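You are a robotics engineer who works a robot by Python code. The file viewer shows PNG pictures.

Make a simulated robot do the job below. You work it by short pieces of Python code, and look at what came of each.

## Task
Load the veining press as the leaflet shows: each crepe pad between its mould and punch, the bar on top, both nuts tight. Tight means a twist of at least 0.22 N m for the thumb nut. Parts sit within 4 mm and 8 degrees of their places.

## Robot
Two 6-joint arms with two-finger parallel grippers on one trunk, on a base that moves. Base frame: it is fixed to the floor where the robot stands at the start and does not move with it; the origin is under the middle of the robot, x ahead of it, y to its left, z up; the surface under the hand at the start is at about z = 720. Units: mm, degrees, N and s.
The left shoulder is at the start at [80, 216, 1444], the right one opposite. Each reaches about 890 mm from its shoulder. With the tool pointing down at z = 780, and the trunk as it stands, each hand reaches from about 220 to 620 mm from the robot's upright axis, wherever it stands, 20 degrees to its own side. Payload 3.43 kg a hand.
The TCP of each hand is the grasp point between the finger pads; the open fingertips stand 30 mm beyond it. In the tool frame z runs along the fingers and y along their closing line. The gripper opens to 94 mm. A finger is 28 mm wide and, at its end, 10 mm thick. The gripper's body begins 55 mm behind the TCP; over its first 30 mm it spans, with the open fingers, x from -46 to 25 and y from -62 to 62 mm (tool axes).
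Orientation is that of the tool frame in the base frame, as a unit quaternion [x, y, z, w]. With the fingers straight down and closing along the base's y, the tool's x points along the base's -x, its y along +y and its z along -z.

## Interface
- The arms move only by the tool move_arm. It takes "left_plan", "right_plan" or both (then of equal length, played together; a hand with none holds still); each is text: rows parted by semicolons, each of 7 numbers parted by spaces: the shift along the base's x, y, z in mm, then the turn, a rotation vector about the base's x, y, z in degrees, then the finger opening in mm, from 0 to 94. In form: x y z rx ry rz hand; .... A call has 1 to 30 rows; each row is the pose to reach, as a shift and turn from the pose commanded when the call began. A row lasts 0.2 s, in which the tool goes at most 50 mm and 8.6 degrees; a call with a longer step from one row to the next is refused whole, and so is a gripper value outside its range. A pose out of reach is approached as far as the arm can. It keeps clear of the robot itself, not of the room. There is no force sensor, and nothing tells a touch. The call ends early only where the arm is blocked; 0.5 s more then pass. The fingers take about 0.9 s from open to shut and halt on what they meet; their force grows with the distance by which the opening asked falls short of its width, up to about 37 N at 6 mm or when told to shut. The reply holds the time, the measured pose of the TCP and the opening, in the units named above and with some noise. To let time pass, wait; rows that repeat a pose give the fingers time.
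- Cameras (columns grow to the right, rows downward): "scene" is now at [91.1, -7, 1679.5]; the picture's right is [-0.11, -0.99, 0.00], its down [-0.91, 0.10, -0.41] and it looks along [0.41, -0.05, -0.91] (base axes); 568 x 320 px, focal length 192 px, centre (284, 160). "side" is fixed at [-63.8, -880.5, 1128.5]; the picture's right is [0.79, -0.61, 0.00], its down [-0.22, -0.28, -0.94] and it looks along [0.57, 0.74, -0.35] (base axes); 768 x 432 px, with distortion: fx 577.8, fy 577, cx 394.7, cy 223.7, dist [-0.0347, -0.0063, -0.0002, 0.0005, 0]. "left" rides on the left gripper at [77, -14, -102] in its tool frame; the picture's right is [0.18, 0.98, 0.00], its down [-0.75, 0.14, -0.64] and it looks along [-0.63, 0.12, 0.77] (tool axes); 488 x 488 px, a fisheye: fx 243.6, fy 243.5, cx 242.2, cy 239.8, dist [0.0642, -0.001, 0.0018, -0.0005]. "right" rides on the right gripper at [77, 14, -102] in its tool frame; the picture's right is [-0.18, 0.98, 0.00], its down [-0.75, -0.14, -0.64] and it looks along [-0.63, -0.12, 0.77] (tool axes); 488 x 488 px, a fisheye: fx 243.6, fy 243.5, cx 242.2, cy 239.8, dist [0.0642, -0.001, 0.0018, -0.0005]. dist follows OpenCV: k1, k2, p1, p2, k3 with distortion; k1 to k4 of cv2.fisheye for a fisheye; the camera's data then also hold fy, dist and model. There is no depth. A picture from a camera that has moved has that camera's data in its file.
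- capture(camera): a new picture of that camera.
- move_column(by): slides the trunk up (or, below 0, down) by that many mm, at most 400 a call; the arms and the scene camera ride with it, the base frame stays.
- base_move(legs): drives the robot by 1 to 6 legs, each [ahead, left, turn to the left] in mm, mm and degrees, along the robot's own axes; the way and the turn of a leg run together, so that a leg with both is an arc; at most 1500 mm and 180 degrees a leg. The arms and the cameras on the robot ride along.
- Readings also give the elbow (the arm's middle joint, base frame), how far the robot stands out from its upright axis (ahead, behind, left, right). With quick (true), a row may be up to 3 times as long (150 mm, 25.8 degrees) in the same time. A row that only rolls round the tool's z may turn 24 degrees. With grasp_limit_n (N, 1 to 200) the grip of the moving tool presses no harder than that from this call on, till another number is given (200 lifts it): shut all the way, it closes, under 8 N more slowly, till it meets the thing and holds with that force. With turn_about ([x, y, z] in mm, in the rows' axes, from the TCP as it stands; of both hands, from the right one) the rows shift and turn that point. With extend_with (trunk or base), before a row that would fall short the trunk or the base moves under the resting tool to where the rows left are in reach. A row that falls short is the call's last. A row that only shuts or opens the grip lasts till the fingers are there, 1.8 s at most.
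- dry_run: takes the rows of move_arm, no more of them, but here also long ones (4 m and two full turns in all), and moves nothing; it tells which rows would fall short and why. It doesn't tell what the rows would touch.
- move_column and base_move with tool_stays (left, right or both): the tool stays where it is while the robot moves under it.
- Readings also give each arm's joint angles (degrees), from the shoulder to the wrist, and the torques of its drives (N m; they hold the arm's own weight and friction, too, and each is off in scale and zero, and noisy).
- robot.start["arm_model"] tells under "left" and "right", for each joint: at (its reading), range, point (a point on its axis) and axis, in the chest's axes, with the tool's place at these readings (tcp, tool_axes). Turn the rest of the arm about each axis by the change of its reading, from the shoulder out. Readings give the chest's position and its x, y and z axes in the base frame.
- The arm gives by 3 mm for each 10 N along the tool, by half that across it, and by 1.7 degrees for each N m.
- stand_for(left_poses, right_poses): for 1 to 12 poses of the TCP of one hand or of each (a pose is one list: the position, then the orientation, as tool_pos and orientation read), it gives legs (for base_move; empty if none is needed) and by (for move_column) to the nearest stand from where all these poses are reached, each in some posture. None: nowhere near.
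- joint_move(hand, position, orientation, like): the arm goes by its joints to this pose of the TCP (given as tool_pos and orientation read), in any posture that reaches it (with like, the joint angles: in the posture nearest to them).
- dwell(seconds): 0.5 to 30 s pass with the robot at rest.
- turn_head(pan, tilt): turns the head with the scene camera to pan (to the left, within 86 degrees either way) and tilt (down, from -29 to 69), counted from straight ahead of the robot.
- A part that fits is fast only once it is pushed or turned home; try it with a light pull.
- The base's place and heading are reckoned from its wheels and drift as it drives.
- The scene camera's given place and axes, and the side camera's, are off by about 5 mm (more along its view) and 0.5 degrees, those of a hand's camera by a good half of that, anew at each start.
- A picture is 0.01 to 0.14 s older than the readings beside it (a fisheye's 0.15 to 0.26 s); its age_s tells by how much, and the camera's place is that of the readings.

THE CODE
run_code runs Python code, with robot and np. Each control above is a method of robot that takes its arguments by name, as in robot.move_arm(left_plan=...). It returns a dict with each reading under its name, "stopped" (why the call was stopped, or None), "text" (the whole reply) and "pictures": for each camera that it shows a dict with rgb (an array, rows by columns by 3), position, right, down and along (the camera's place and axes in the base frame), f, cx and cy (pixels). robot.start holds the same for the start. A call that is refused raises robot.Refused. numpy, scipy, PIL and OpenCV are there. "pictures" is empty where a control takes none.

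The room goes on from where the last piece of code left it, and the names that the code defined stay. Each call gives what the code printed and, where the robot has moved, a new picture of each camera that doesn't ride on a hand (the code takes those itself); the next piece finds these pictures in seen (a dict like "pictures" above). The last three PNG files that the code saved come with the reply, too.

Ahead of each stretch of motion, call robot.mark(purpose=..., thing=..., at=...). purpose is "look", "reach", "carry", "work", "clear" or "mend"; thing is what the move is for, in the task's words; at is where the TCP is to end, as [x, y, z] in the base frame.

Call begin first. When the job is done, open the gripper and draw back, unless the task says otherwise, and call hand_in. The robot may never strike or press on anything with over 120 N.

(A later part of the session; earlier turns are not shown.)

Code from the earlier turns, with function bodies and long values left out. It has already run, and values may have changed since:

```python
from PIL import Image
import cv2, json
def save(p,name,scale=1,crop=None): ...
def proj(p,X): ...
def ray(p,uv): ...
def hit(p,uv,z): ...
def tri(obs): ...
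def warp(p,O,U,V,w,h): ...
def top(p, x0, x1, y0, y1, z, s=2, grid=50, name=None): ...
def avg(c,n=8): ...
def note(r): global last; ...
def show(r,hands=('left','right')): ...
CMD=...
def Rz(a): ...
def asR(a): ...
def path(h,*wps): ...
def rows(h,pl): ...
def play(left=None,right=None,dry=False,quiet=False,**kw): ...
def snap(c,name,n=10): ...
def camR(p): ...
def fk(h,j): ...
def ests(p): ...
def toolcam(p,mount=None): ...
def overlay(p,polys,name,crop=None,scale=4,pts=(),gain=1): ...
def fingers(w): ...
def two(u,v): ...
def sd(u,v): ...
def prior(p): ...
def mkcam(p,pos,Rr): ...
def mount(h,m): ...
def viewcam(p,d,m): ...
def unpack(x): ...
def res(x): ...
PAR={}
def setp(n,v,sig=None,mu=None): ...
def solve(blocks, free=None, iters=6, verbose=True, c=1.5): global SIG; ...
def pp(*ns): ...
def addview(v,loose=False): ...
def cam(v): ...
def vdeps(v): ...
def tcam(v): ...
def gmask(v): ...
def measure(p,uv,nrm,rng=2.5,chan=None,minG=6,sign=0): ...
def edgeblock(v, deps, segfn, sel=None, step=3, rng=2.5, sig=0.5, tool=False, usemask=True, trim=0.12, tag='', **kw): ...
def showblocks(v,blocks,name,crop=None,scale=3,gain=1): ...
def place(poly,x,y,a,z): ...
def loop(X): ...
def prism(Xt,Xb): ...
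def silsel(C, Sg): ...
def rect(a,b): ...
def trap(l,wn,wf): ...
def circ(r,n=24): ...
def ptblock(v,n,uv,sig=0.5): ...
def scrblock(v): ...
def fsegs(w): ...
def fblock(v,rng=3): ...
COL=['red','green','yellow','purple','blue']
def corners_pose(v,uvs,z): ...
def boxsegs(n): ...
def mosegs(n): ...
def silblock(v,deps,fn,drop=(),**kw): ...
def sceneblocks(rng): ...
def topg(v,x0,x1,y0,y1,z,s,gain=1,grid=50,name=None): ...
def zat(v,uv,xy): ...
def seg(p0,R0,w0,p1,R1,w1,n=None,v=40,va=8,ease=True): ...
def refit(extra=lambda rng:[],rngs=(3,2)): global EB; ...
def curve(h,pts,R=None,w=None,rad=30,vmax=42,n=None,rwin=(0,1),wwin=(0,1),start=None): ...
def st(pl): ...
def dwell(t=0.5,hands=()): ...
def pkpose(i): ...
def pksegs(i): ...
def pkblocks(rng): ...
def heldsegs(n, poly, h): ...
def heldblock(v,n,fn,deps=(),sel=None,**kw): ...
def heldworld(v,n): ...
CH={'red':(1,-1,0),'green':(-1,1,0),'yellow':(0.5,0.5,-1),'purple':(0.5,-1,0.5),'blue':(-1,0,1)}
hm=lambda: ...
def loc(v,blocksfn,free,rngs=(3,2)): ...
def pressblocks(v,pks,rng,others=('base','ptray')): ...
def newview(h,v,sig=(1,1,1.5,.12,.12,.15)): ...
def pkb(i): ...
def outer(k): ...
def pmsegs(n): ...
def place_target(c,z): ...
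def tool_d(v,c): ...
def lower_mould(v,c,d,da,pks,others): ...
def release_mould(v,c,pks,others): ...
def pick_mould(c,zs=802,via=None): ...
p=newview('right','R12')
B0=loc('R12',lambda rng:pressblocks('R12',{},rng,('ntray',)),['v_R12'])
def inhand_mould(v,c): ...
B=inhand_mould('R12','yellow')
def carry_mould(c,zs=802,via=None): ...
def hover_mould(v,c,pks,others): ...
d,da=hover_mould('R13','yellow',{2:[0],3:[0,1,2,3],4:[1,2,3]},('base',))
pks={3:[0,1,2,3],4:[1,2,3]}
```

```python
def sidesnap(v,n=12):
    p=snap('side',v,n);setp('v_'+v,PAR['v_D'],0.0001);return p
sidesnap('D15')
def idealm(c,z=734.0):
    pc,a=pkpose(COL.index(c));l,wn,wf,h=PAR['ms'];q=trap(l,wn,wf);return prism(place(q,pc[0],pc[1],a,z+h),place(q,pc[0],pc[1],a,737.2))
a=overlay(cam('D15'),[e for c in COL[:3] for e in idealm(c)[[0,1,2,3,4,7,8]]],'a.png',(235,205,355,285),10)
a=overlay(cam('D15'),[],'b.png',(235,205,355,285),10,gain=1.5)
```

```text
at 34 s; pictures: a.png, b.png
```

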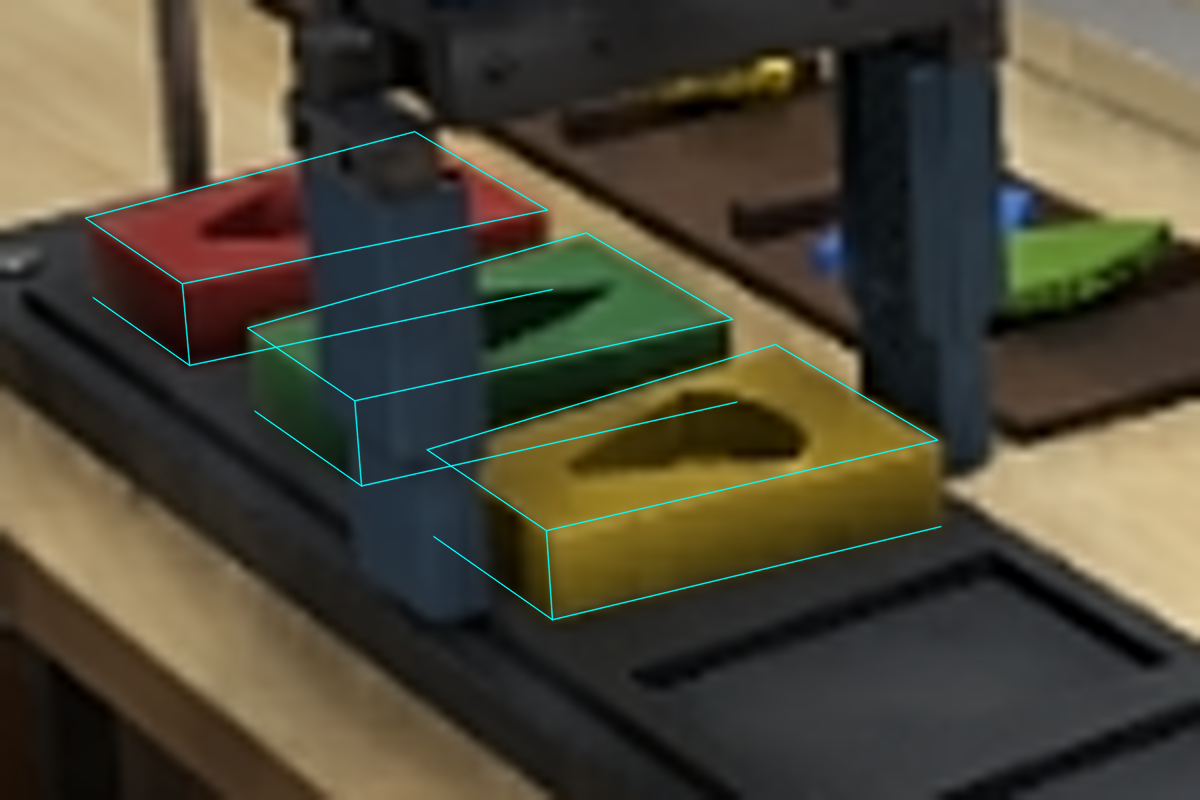

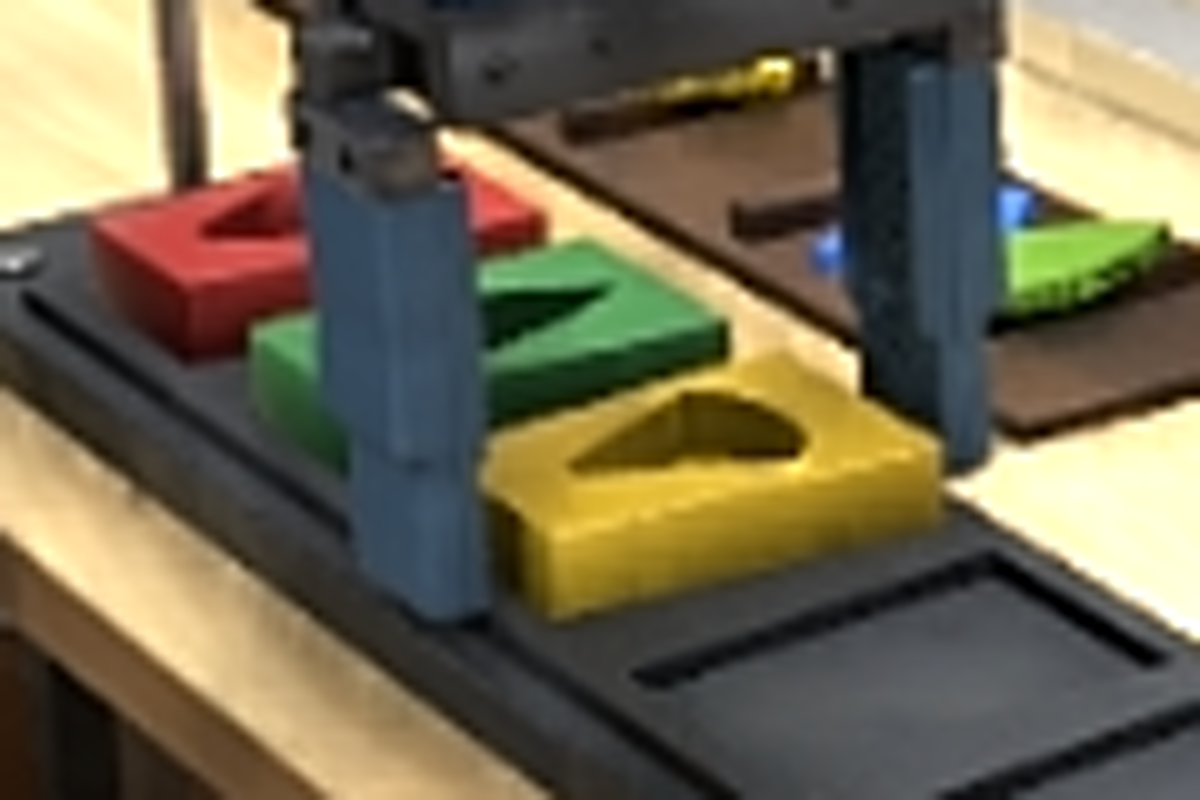

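```python
r=pick_mould('purple')
p=newview('right','R16')
B0=loc('R16',lambda rng:pressblocks('R16',{4:[1,2,3]},rng,('base',))+[silblock('R16',['mo_blue'],lambda:mosegs('mo_blue'),rng=rng,minG=10)],['v_R16']);pp('v_R16');print(cam('R16')['T'][0])
B=inhand_mould('R16','purple');a=showblocks('R16',B0+B,'a.png',(0,0,488,300),2.7,1.2)
if abs(r['right_grip_width']-69.7)<1:
    carry_mould('purple')
    d,da=hover_mould('R17','purple',{3:[0],4:[0,1,2,3]},('base',))
```

```text
t 38.1 stopped None chest [1.4, 0.0, 1333.0]
right [481.2, -229.0, 756.4] [ 0.13  0.26 93.08] w 70.0 j [1.7, 7.1, 0.0, 86.6, -0.2, -94.0, -94.8] tq [0.13, 11.46, -0.29, 6.39, 0.08, 0.03, -0.05]
 cmd [ 479.3 -229.   757. ] [ 0.    0.   92.92] err [ 1.9  0.  -0.6]
TEXT ["right joints allow a turn about the tool's z of: [260.0, -70.0]"]
v_R16 [ 0.29  0.18  0.08  0.02  0.08 -0.04] +- [0.06 0.04 0.11 0.09 0.06 0.03]
[ 480.55 -228.62  756.84]
h_mo [  0.36  -0.08  37.7  -89.98   0.01   0.03] +- [0.08 0.08 0.13 0.09 0.09 0.1 ]
TEXT ["right joints allow a turn about the tool's z of: [250.0, -90.0]"]
t 40.8 stopped None chest [1.5, 0.0, 1333.0]
right [359.4, -155.4, 782.4] [ 0.13  0.13 90.16] w 70.0 j [-12.0, -11.0, 0.0, 110.6, 0.0, -99.8, -78.0] tq [0.13, 5.64, -0.29, 7.15, 0.08, -0.01, -0.05]
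cmd [ 359.74 -156.71  782.7 ] 89.96071139465832
v_R17 [ 0.3  -0.25 -0.48 -0.09  0.    0.01] +- [0.14 0.1  0.15 0.11 0.11 0.06]
tcp [ 360.22 -156.43  781.92] d [ -0.36  -0.22 -10.22] -0.15932971939112683
at 41 s; pictures: scene, side, a.png, b.png
```

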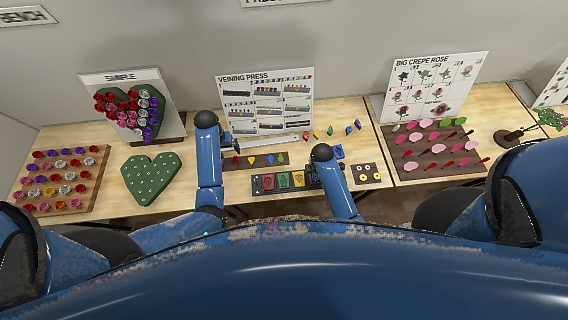

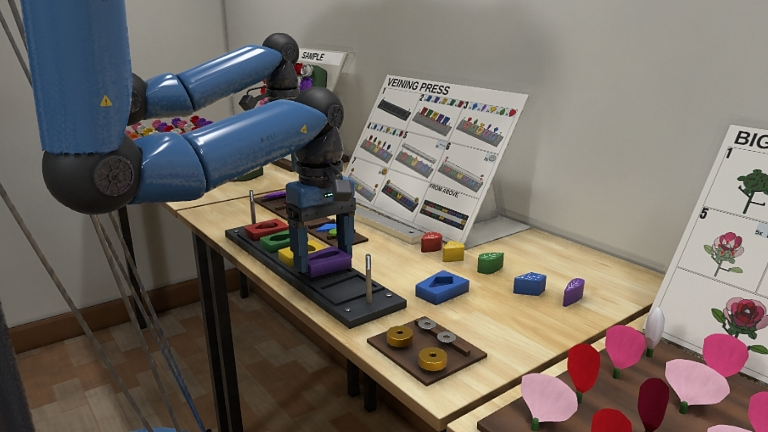

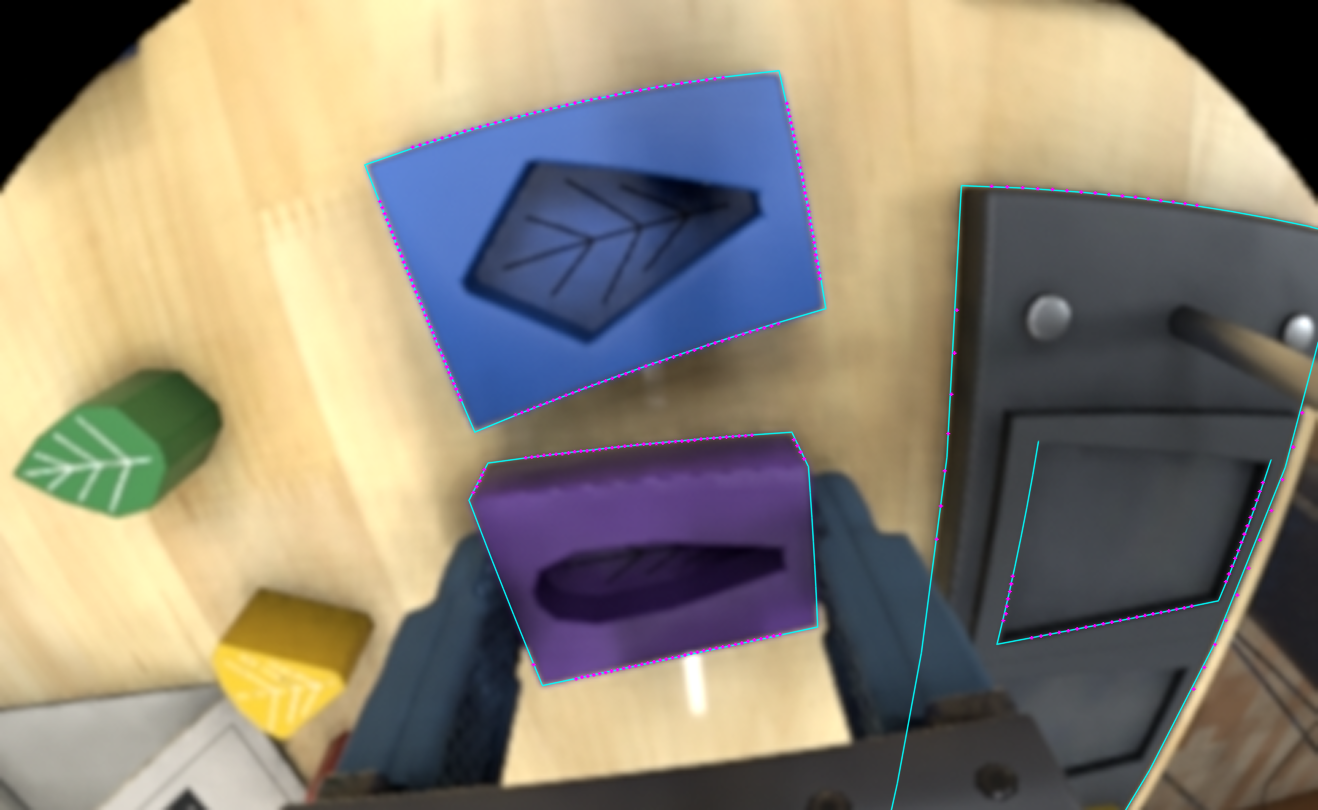

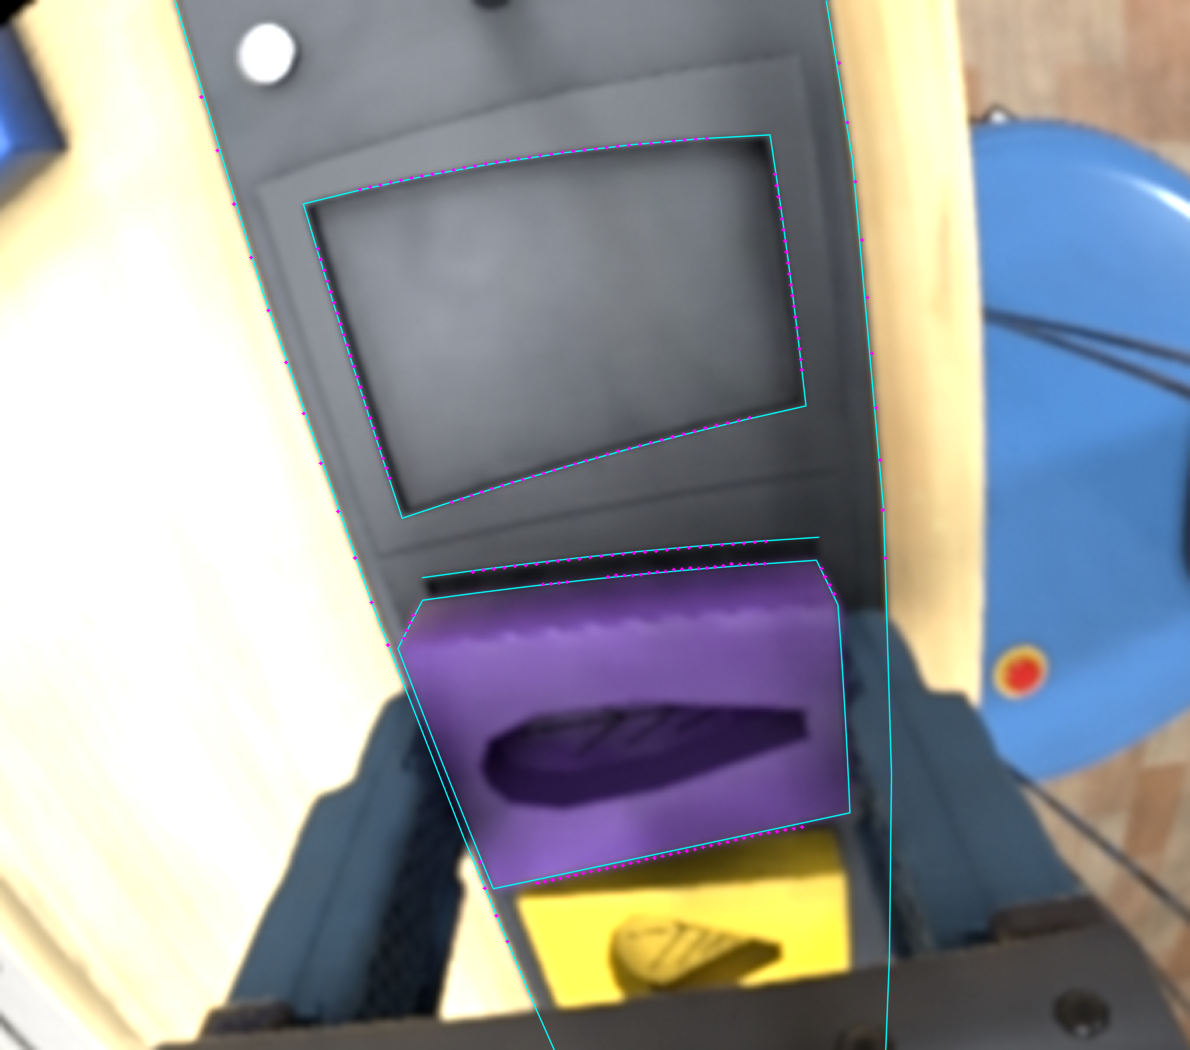

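```python
pks={4:[0,1,2,3]}
lower_mould('R18','purple',d*[.6,.6,1],da,pks,('base',))
if abs(tool_d('R18','purple')[0][2])<1.7: print(release_mould('R19','purple',pks,('base',)))
```

```text
t 42.3 stopped None chest [1.5, 0.0, 1333.0]
right [359.6, -156.3, 770.4] [ 0.13  0.13 90.16] w 70.0 j [-11.8, -11.1, 0.0, 108.8, 0.0, -97.9, -78.2] tq [0.16, 5.3, -0.22, 7.1, 0.09, 0.06, -0.07]
 cmd [ 359.5 -156.8  772. ] [ 0.   0.  89.8] err [ 0.1  0.5 -1.6]
TEXT ["right joints allow a turn about the tool's z of: [250.0, -90.0]"]
tcp [ 359.9  -156.37  772.58] left to go (array([-0.01, -0.33, -0.88]), np.float64(-0.16312419867667396))
TEXT ["right joints allow a turn about the tool's z of: [250.0, -90.0]"]
pm_purple [ 360.23 -158.11    0.03  734.84] +- [0.1  0.17 0.2  0.22]
pocket [ 359.81 -157.07  731.88] tcp [ 360.19 -157.34  772.44]
True
at 43 s; pictures: scene, side, b.png
```

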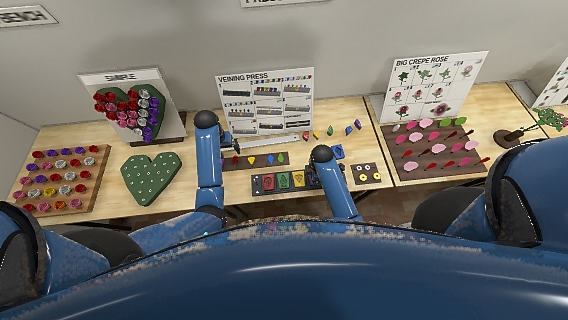

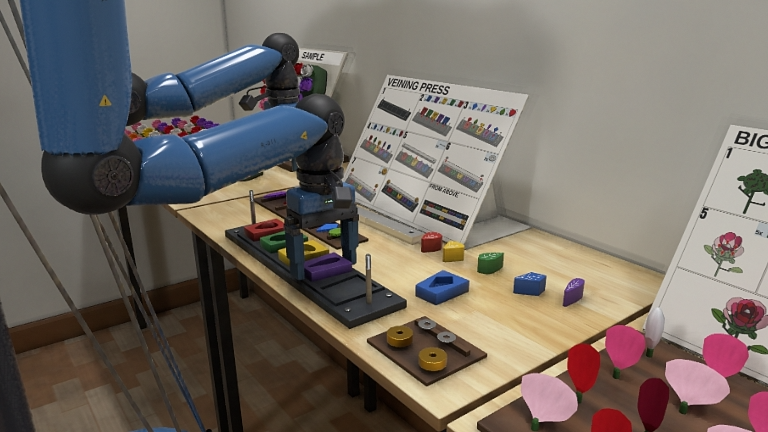

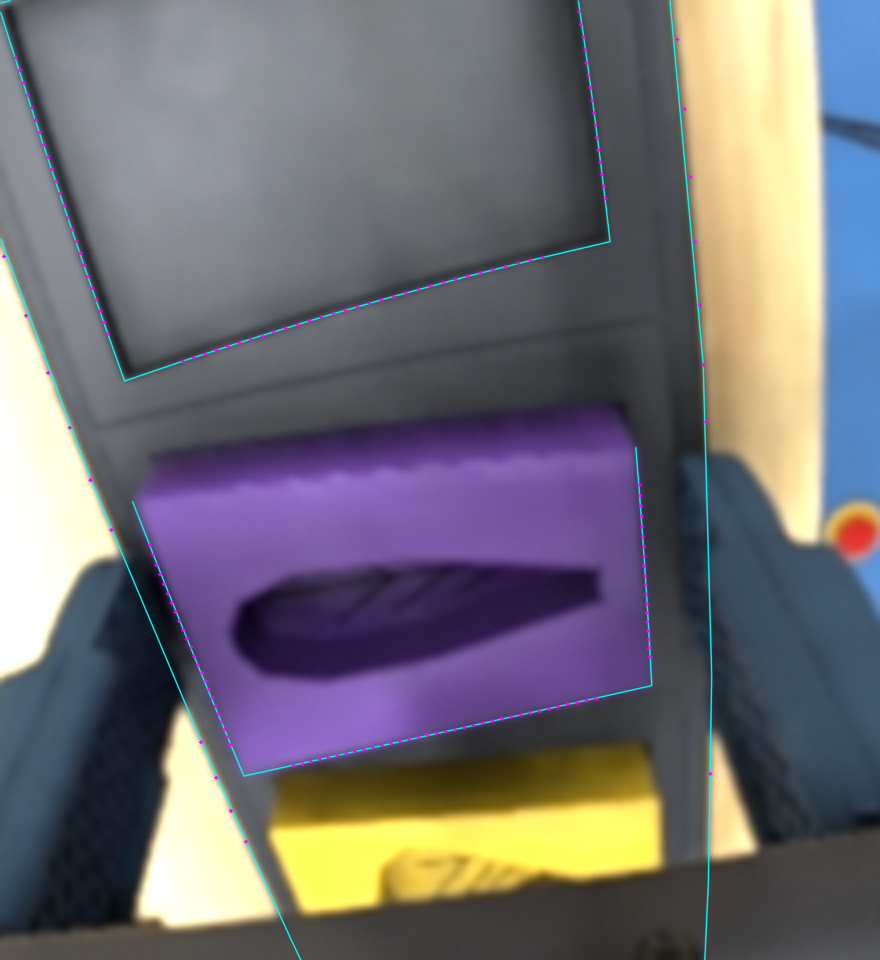

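```python
r=pick_mould('blue')
p=newview('right','R20')
B0=loc('R20',lambda rng:pressblocks('R20',{},rng,('base','ntray')),['v_R20']);pp('v_R20');print(cam('R20')['T'][0])
B=inhand_mould('R20','blue');a=showblocks('R20',B0+B,'a.png',(0,0,488,300),2.7,1.2)
if abs(r['right_grip_width']-69.7)<1:
    carry_mould('blue',via=[450,-226,803])
    d,da=hover_mould('R21','blue',{4:[0]},('base','ntray'))
```

```text
t 47.2 stopped None chest [1.3, 0.0, 1333.0]
right [477.9, -300.2, 757.9] [-0.13  0.13 97.46] w 69.8 j [12.0, 8.2, 0.0, 85.5, 0.0, -93.6, -109.4] tq [0.02, 11.47, -0.19, 6.65, 0.1, 0.08, -0.05]
 cmd [ 479.4 -299.2  757. ] [ 0.   0.  97.3] err [-1.5 -1.   0.9]
TEXT ["right joints allow a turn about the tool's z of: [280.0, -60.0]"]
v_R20 [ 0.51 -1.66  0.88  0.01 -0.   -0.05] +- [0.23 0.23 0.42 0.11 0.1  0.08]
[ 479.65 -301.44  758.5 ]
h_mo [ -1.75  -0.07  39.18 -90.06  -0.04   0.02] +- [0.09 0.08 0.13 0.09 0.09 0.1 ]
TEXT ["right joints allow a turn about the tool's z of: [260.0, -80.0]"]
t 49.8 stopped None chest [1.6, -0.1, 1333.0]
right [360.2, -227.3, 784.3] [ 0.13 -0.   90.08] w 69.8 j [2.4, -12.0, 0.0, 111.8, 0.1, -100.0, -92.5] tq [0.18, 5.66, -0.22, 7.1, 0.09, -0.01, -0.04]
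cmd [ 359.72 -226.93  784.18] 90.04153035071477
v_R21 [-0.17 -0.31 -0.05 -0.21 -0.06 -0.08] +- [0.18 0.13 0.21 0.11 0.12 0.06]
tcp [ 359.92 -227.38  784.03] d [ -0.14   0.52 -10.85] -0.022204490828695533
at 50 s; pictures: scene, side, a.png, b.png
```

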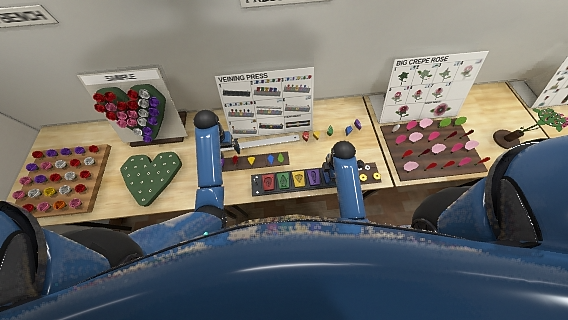

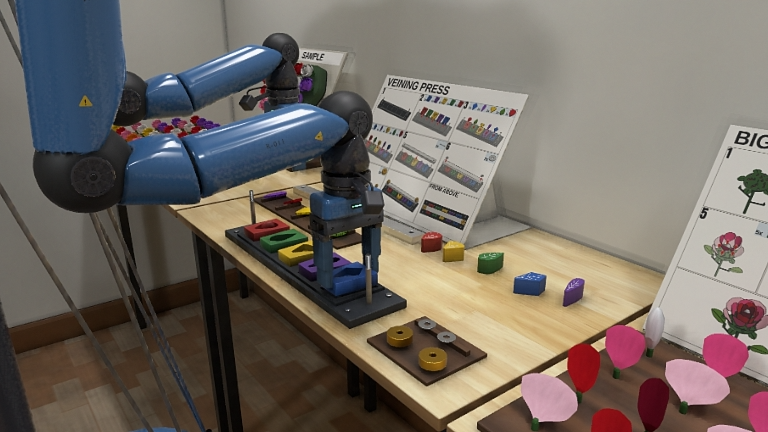

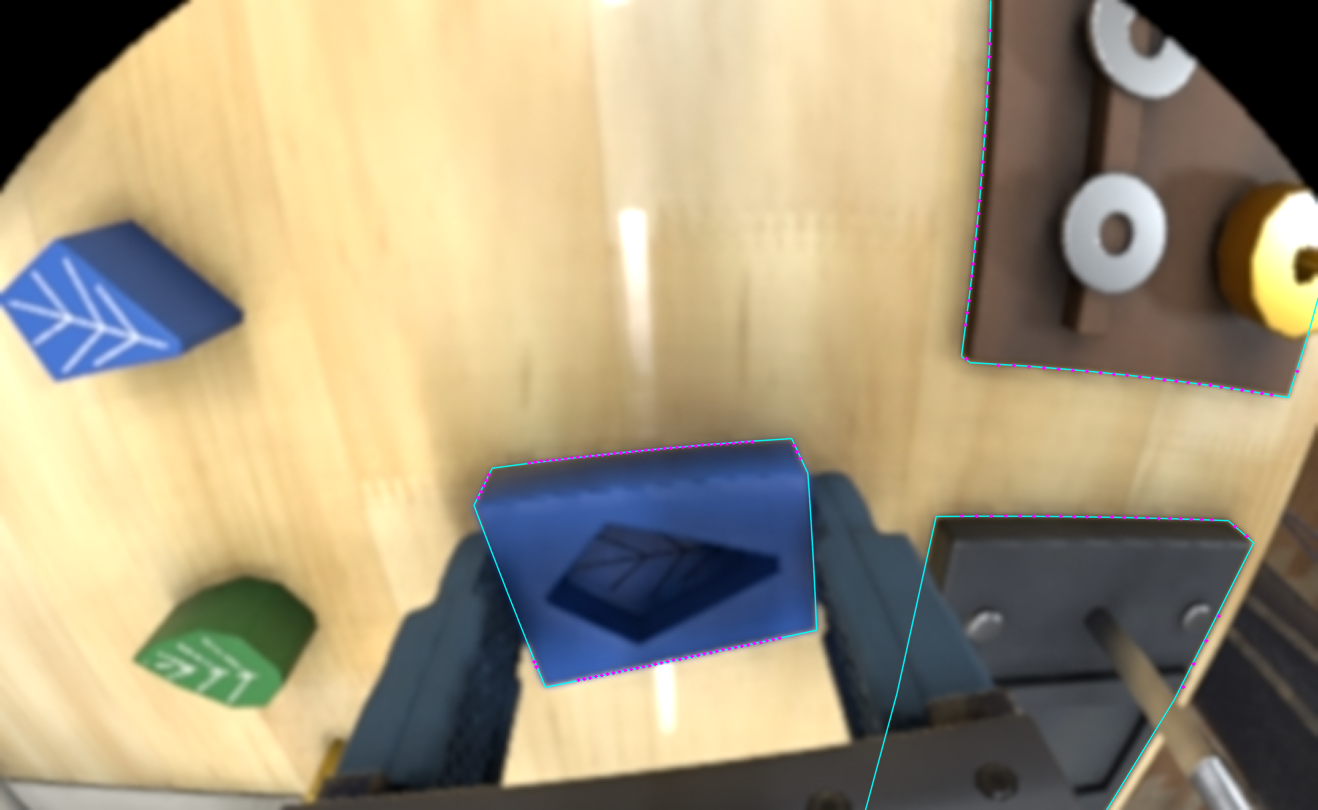

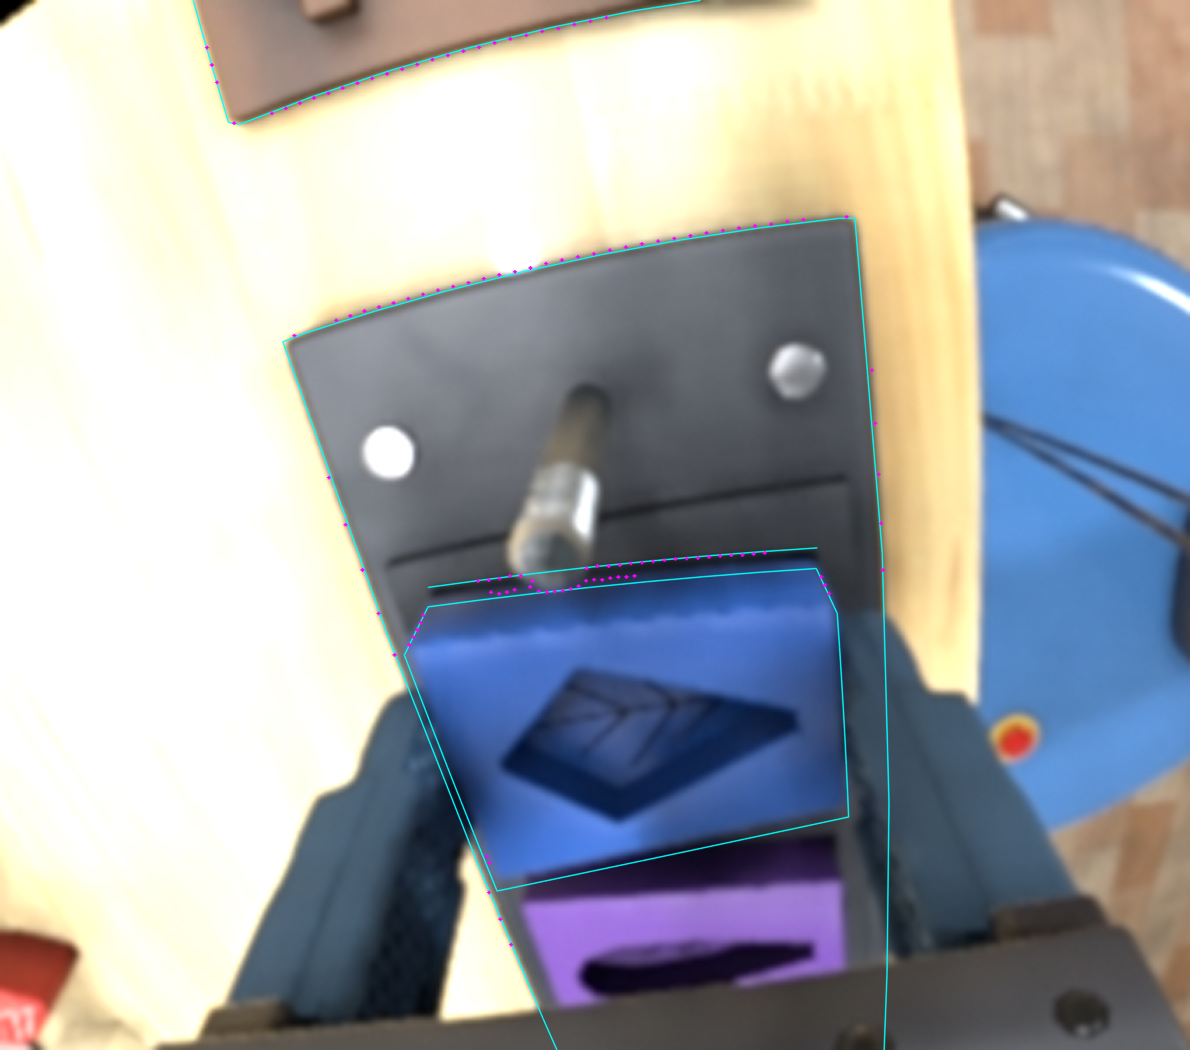

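```python
h_old=PAR['h_mo'].copy()
for prs in ([3,.1,.3,.1,.1,.1],[3,.3,3,1,3,3]):
    setp('h_mo',h_old+[1.8,0,0,0,0,0],prs,mu=h_old)
    B=loc('R21',lambda rng:[heldblock('R21','h_mo',hm,['ms'],sel=[2,8,9,1,3],rng=rng,chan=(-.3,.3,1),minG=4,usemask=False),heldblock('R21','h_mo',hm,['ms'],sel=[4],rng=2,chan=(-1,0,1),minG=3)],['h_mo'],(3,2,2));pp('h_mo')
    print(tool_d('R21','blue'))
a=showblocks('R21',B,'a.png',(160,140,320,270),7,1.6)
a=overlay(cam('R20'),[],'b.png',(160,140,320,270),7,gain=1.6)
a=overlay(cam('R21'),[],'c.png',(160,140,320,270),7,gain=1.6)
```

```text
h_mo [ -1.    -0.04  41.   -89.98  -0.04   0.01] +- [0.09 0.05 0.13 0.09 0.09 0.1 ]
(array([-0.12,  1.27, -9.03]), np.float64(-0.10984010141094641))
h_mo [ -1.8   -0.04  42.   -89.58  -0.41  -2.4 ] +- [0.15 0.1  0.18 0.23 0.44 0.64]
(array([-0.11,  0.47, -8.02]), np.float64(-0.5091545474411492))
at 50 s; pictures: a.png, b.png, c.png
```

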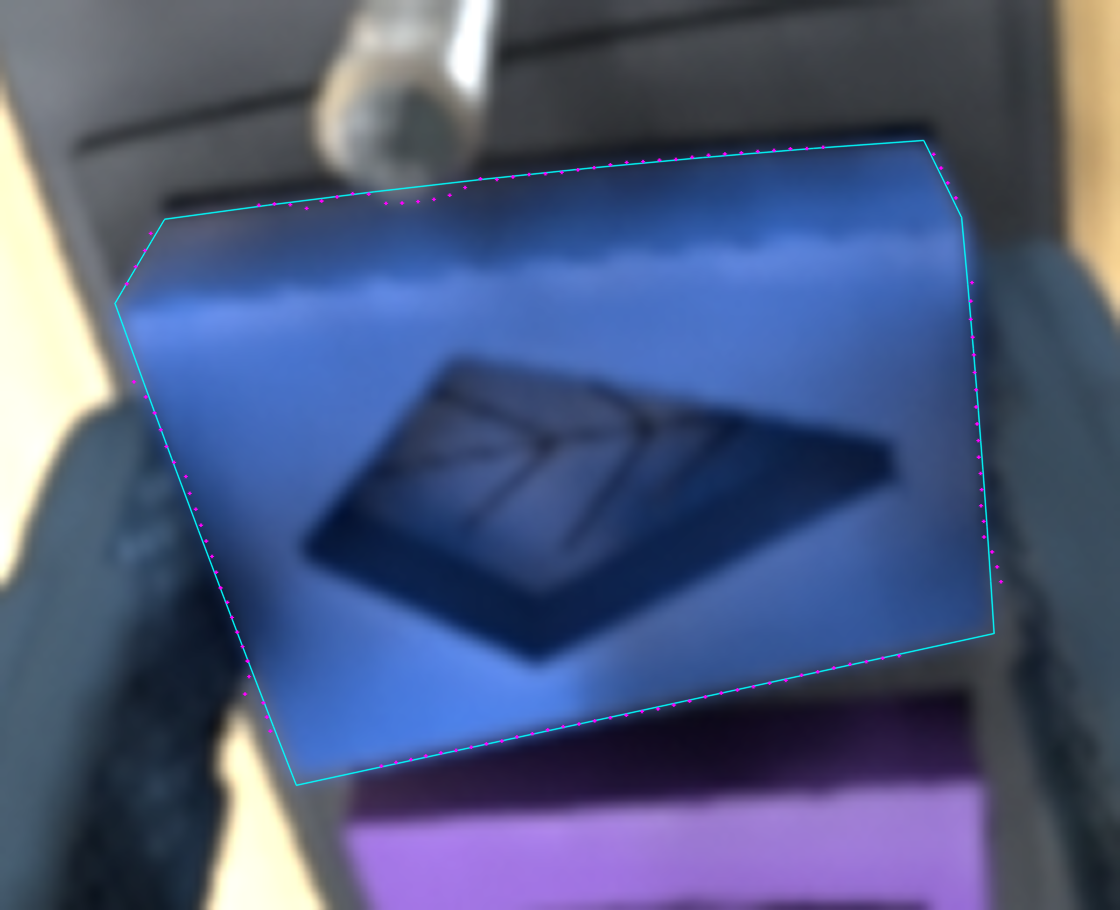

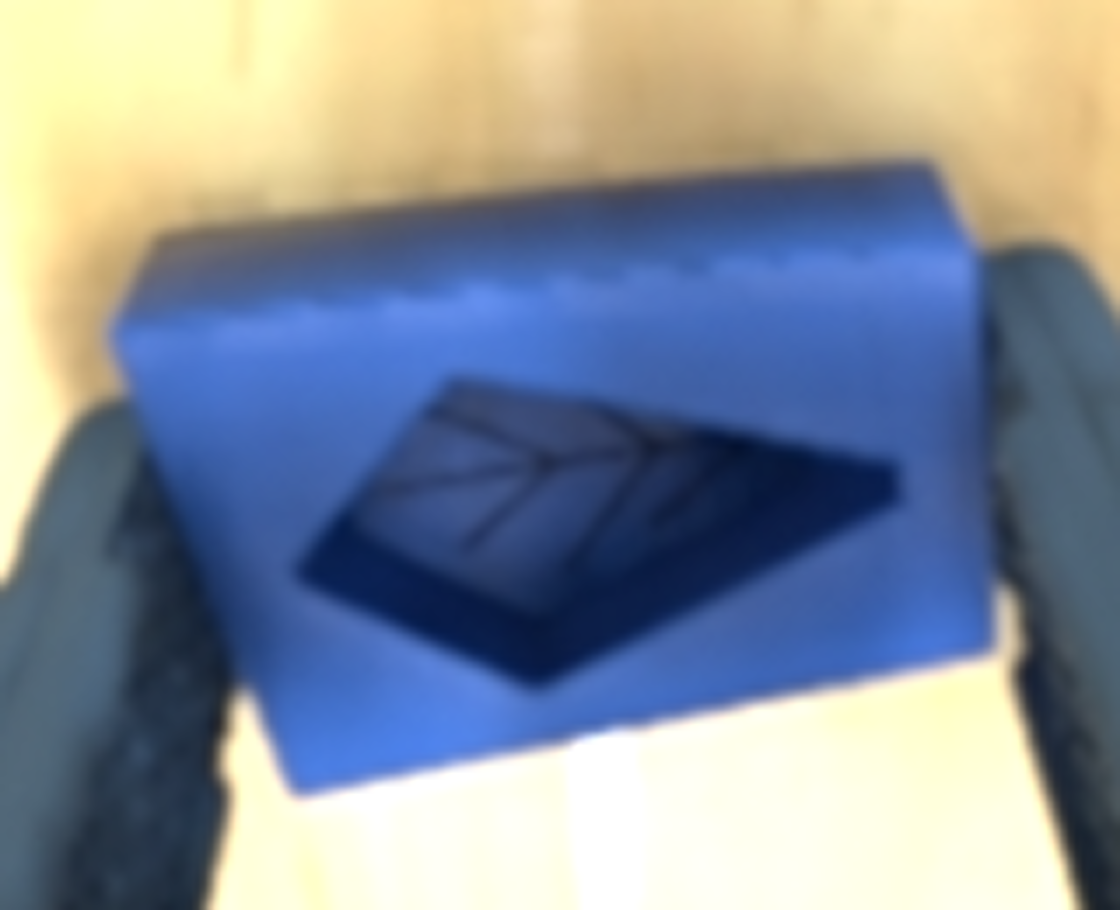

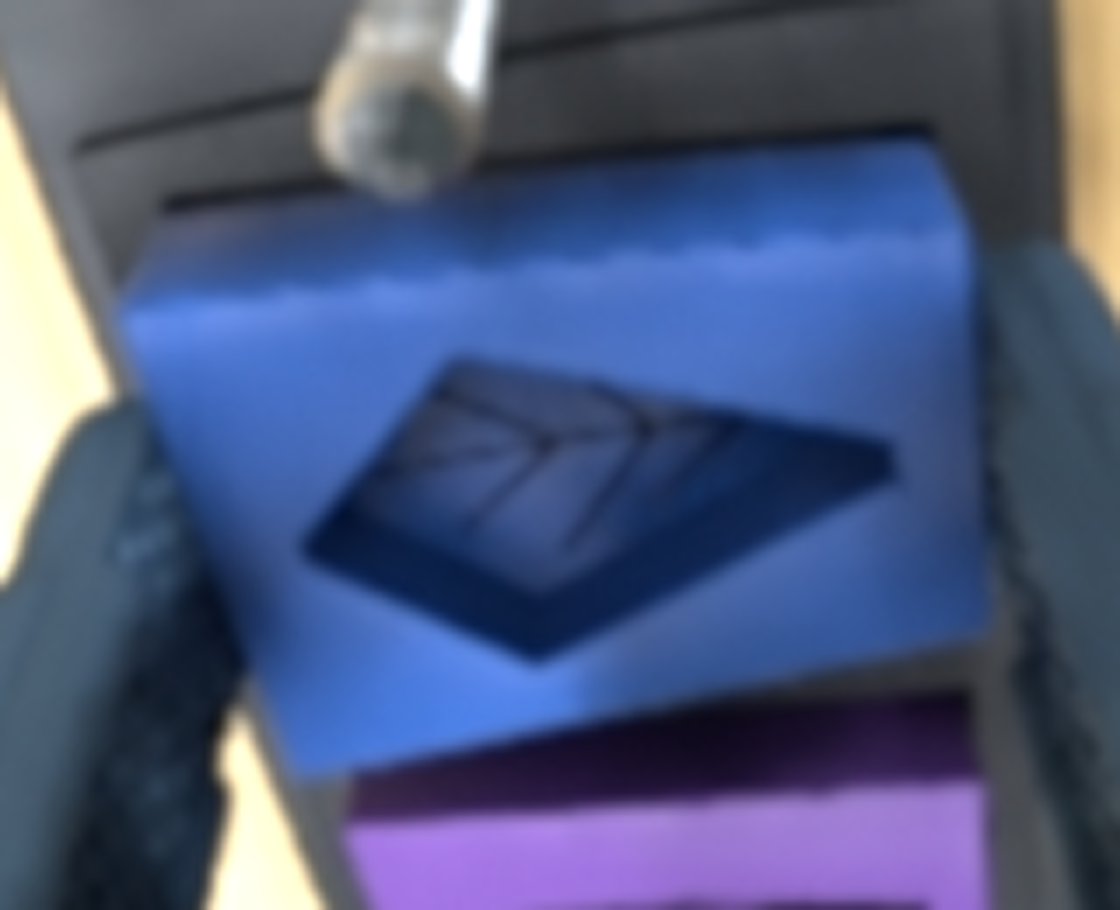

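```python
PAR['h_mo'][:]=[-1.25,-0.04,41.6,-90,0,0]
d,da=tool_d('R21','blue');print(d,da)
lower_mould('R22','blue',d,da,{},('base','ntray'))
if abs(tool_d('R22','blue')[0][2])<1.7: print(release_mould('R23','blue',{},('base','ntray')))
sidesnap('D23')
a=overlay(cam('D23'),[e for c in COL for e in idealm(c)[[0,1,2,3,4,7,8]]],'a.png',(235,205,395,315),8)
```

```text
[-0.11  1.02 -8.43] -0.08652595308322286
t 51.3 stopped None chest [1.2, 0.0, 1333.1]
right [360.1, -225.2, 776.6] [-0.   -0.13 90.16] w 69.8 j [2.1, -12.0, 0.0, 110.4, 0.1, -98.4, -92.3] tq [0.33, 5.32, -0.31, 6.31, 0.17, 0.08, -0.05]
 cmd [ 359.6 -225.9  775.3] [ 0.    0.   89.96] err [0.5 0.7 1.3]
TEXT ["right joints allow a turn about the tool's z of: [260.0, -80.0]"]
tcp [ 358.48 -225.64  779.97] left to go (array([ 1.29, -0.8 , -4.37]), np.float64(-0.11976196247064355))
at 51 s; pictures: scene, side, b.png, a.png
```

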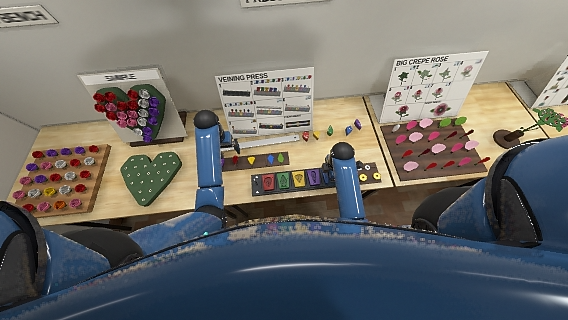

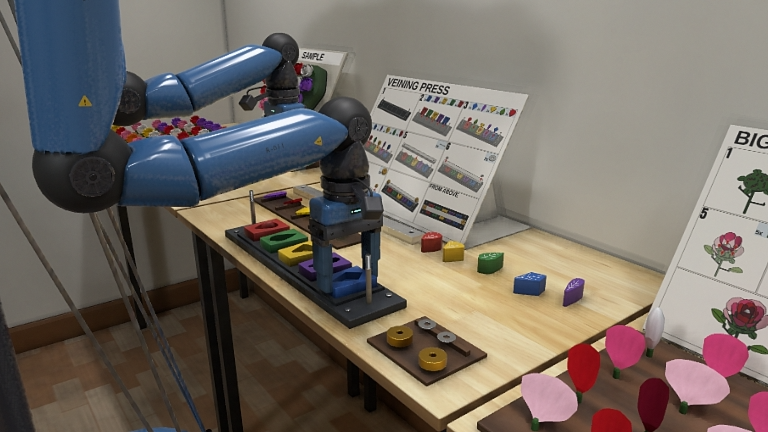

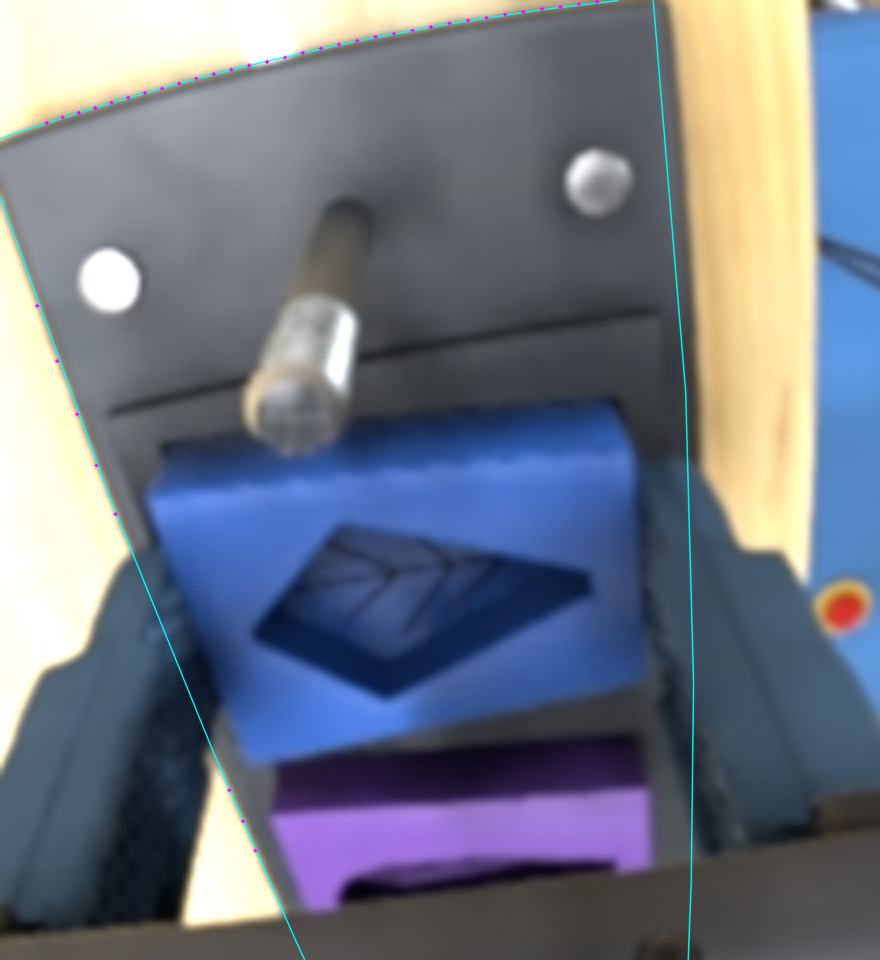

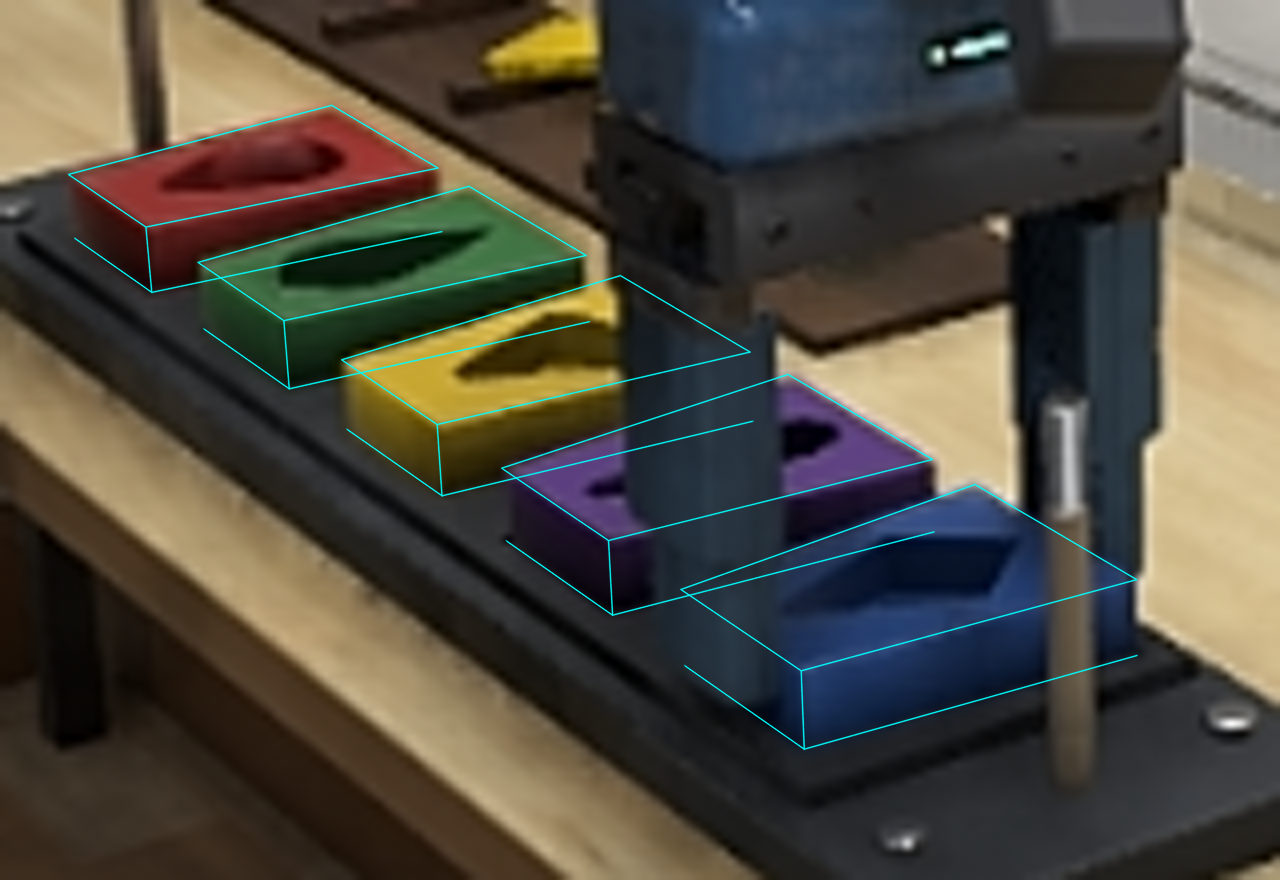

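```python
robot.mark(purpose='clear',thing='blue mould',at=list(CMD['right']['p']))
play(right=path('right',dict(w=84,n=1)));newview('right','R23')
B=loc('R23',lambda rng:pressblocks('R23',{},rng,('base',)),['v_R23'],(6,3,2));print(cam('R23')['T'][0])
setp('pm_blue',[359.8,-225.2,0,734],3)
B+=loc('R23',lambda rng:[edgeblock('R23',['pm_blue','ms'],lambda:pmsegs('pm_blue'),sel=[1,2,3],rng=rng,chan=(-.3,.3,1),minG=4,usemask=False)],['pm_blue']);pp('pm_blue')
def local(v,x,y,a,z,hl=38,hw=30,s=7,gain=1.3,grid=True):
    c=cam(v);ca,sa=np.cos(np.radians(a)),np.sin(np.radians(a));ex=np.array([ca,sa,0]);ey=np.array([-sa,ca,0])
    O_=np.array([x,y,z])+ex*hl+ey*hw;im=np.clip(warp(c,O_,-ey/s,-ex/s,int(2*hw*s),int(2*hl*s))*float(gain),0,255).astype(np.uint8)
    if grid:
        for i in range(-30,31,10):
            for j in range(-20,21,10): cv2.drawMarker(im,(int((hw-j)*s),int((hl-i)*s)),(255,255,255),cv2.MARKER_CROSS,5 if (i or j) else 13,1)
    return im
ims=[local('R3',*PAR['mo_red'],738.4),local('L1',*PAR['mo_green'],738.4),local('R4',*PAR['mo_yellow'],738.4),local('R8',*PAR['mo_purple'],738.4),local('R16',*PAR['mo_blue'],738.4)]
Image.fromarray(np.concatenate([np.concatenate(ims[:3],1),np.concatenate(ims[3:]+[local('R7',360.2,47.3,0,752.8)],1)])).save('a.png')
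ims=[local('L3',496,198,0,734),local('L1',481,-20,0,736),local('L2',481,122,0,736),local('L3',486,262,0,736),local('L1',479,29,0,729),local('R6',479,29,0,729)]
Image.fromarray(np.concatenate([np.concatenate(ims[:3],1),np.concatenate(ims[3:],1)])).save('b.png')
```

```text
t 52.0 stopped None chest [1.4, 0.1, 1333.0]
right [359.6, -225.1, 776.2] [-0.   -0.13 90.16] w 83.8 j [2.2, -12.1, 0.0, 110.4, 0.1, -98.4, -92.3] tq [-0.04, 5.66, -0.27, 6.81, 0.02, -0.03, -0.05]
 cmd [ 359.6 -225.9  775.3] [ 0.    0.   89.96] err [-0.   0.8  0.9]
TEXT ["right joints allow a turn about the tool's z of: [260.0, -80.0]"]
[ 359.51 -225.65  775.6 ]
pm_blue [ 359.91 -224.14    0.23  734.17] +- [0.05 0.17 0.2  0.18]
at 52 s; pictures: scene, side, a.png, b.png
```

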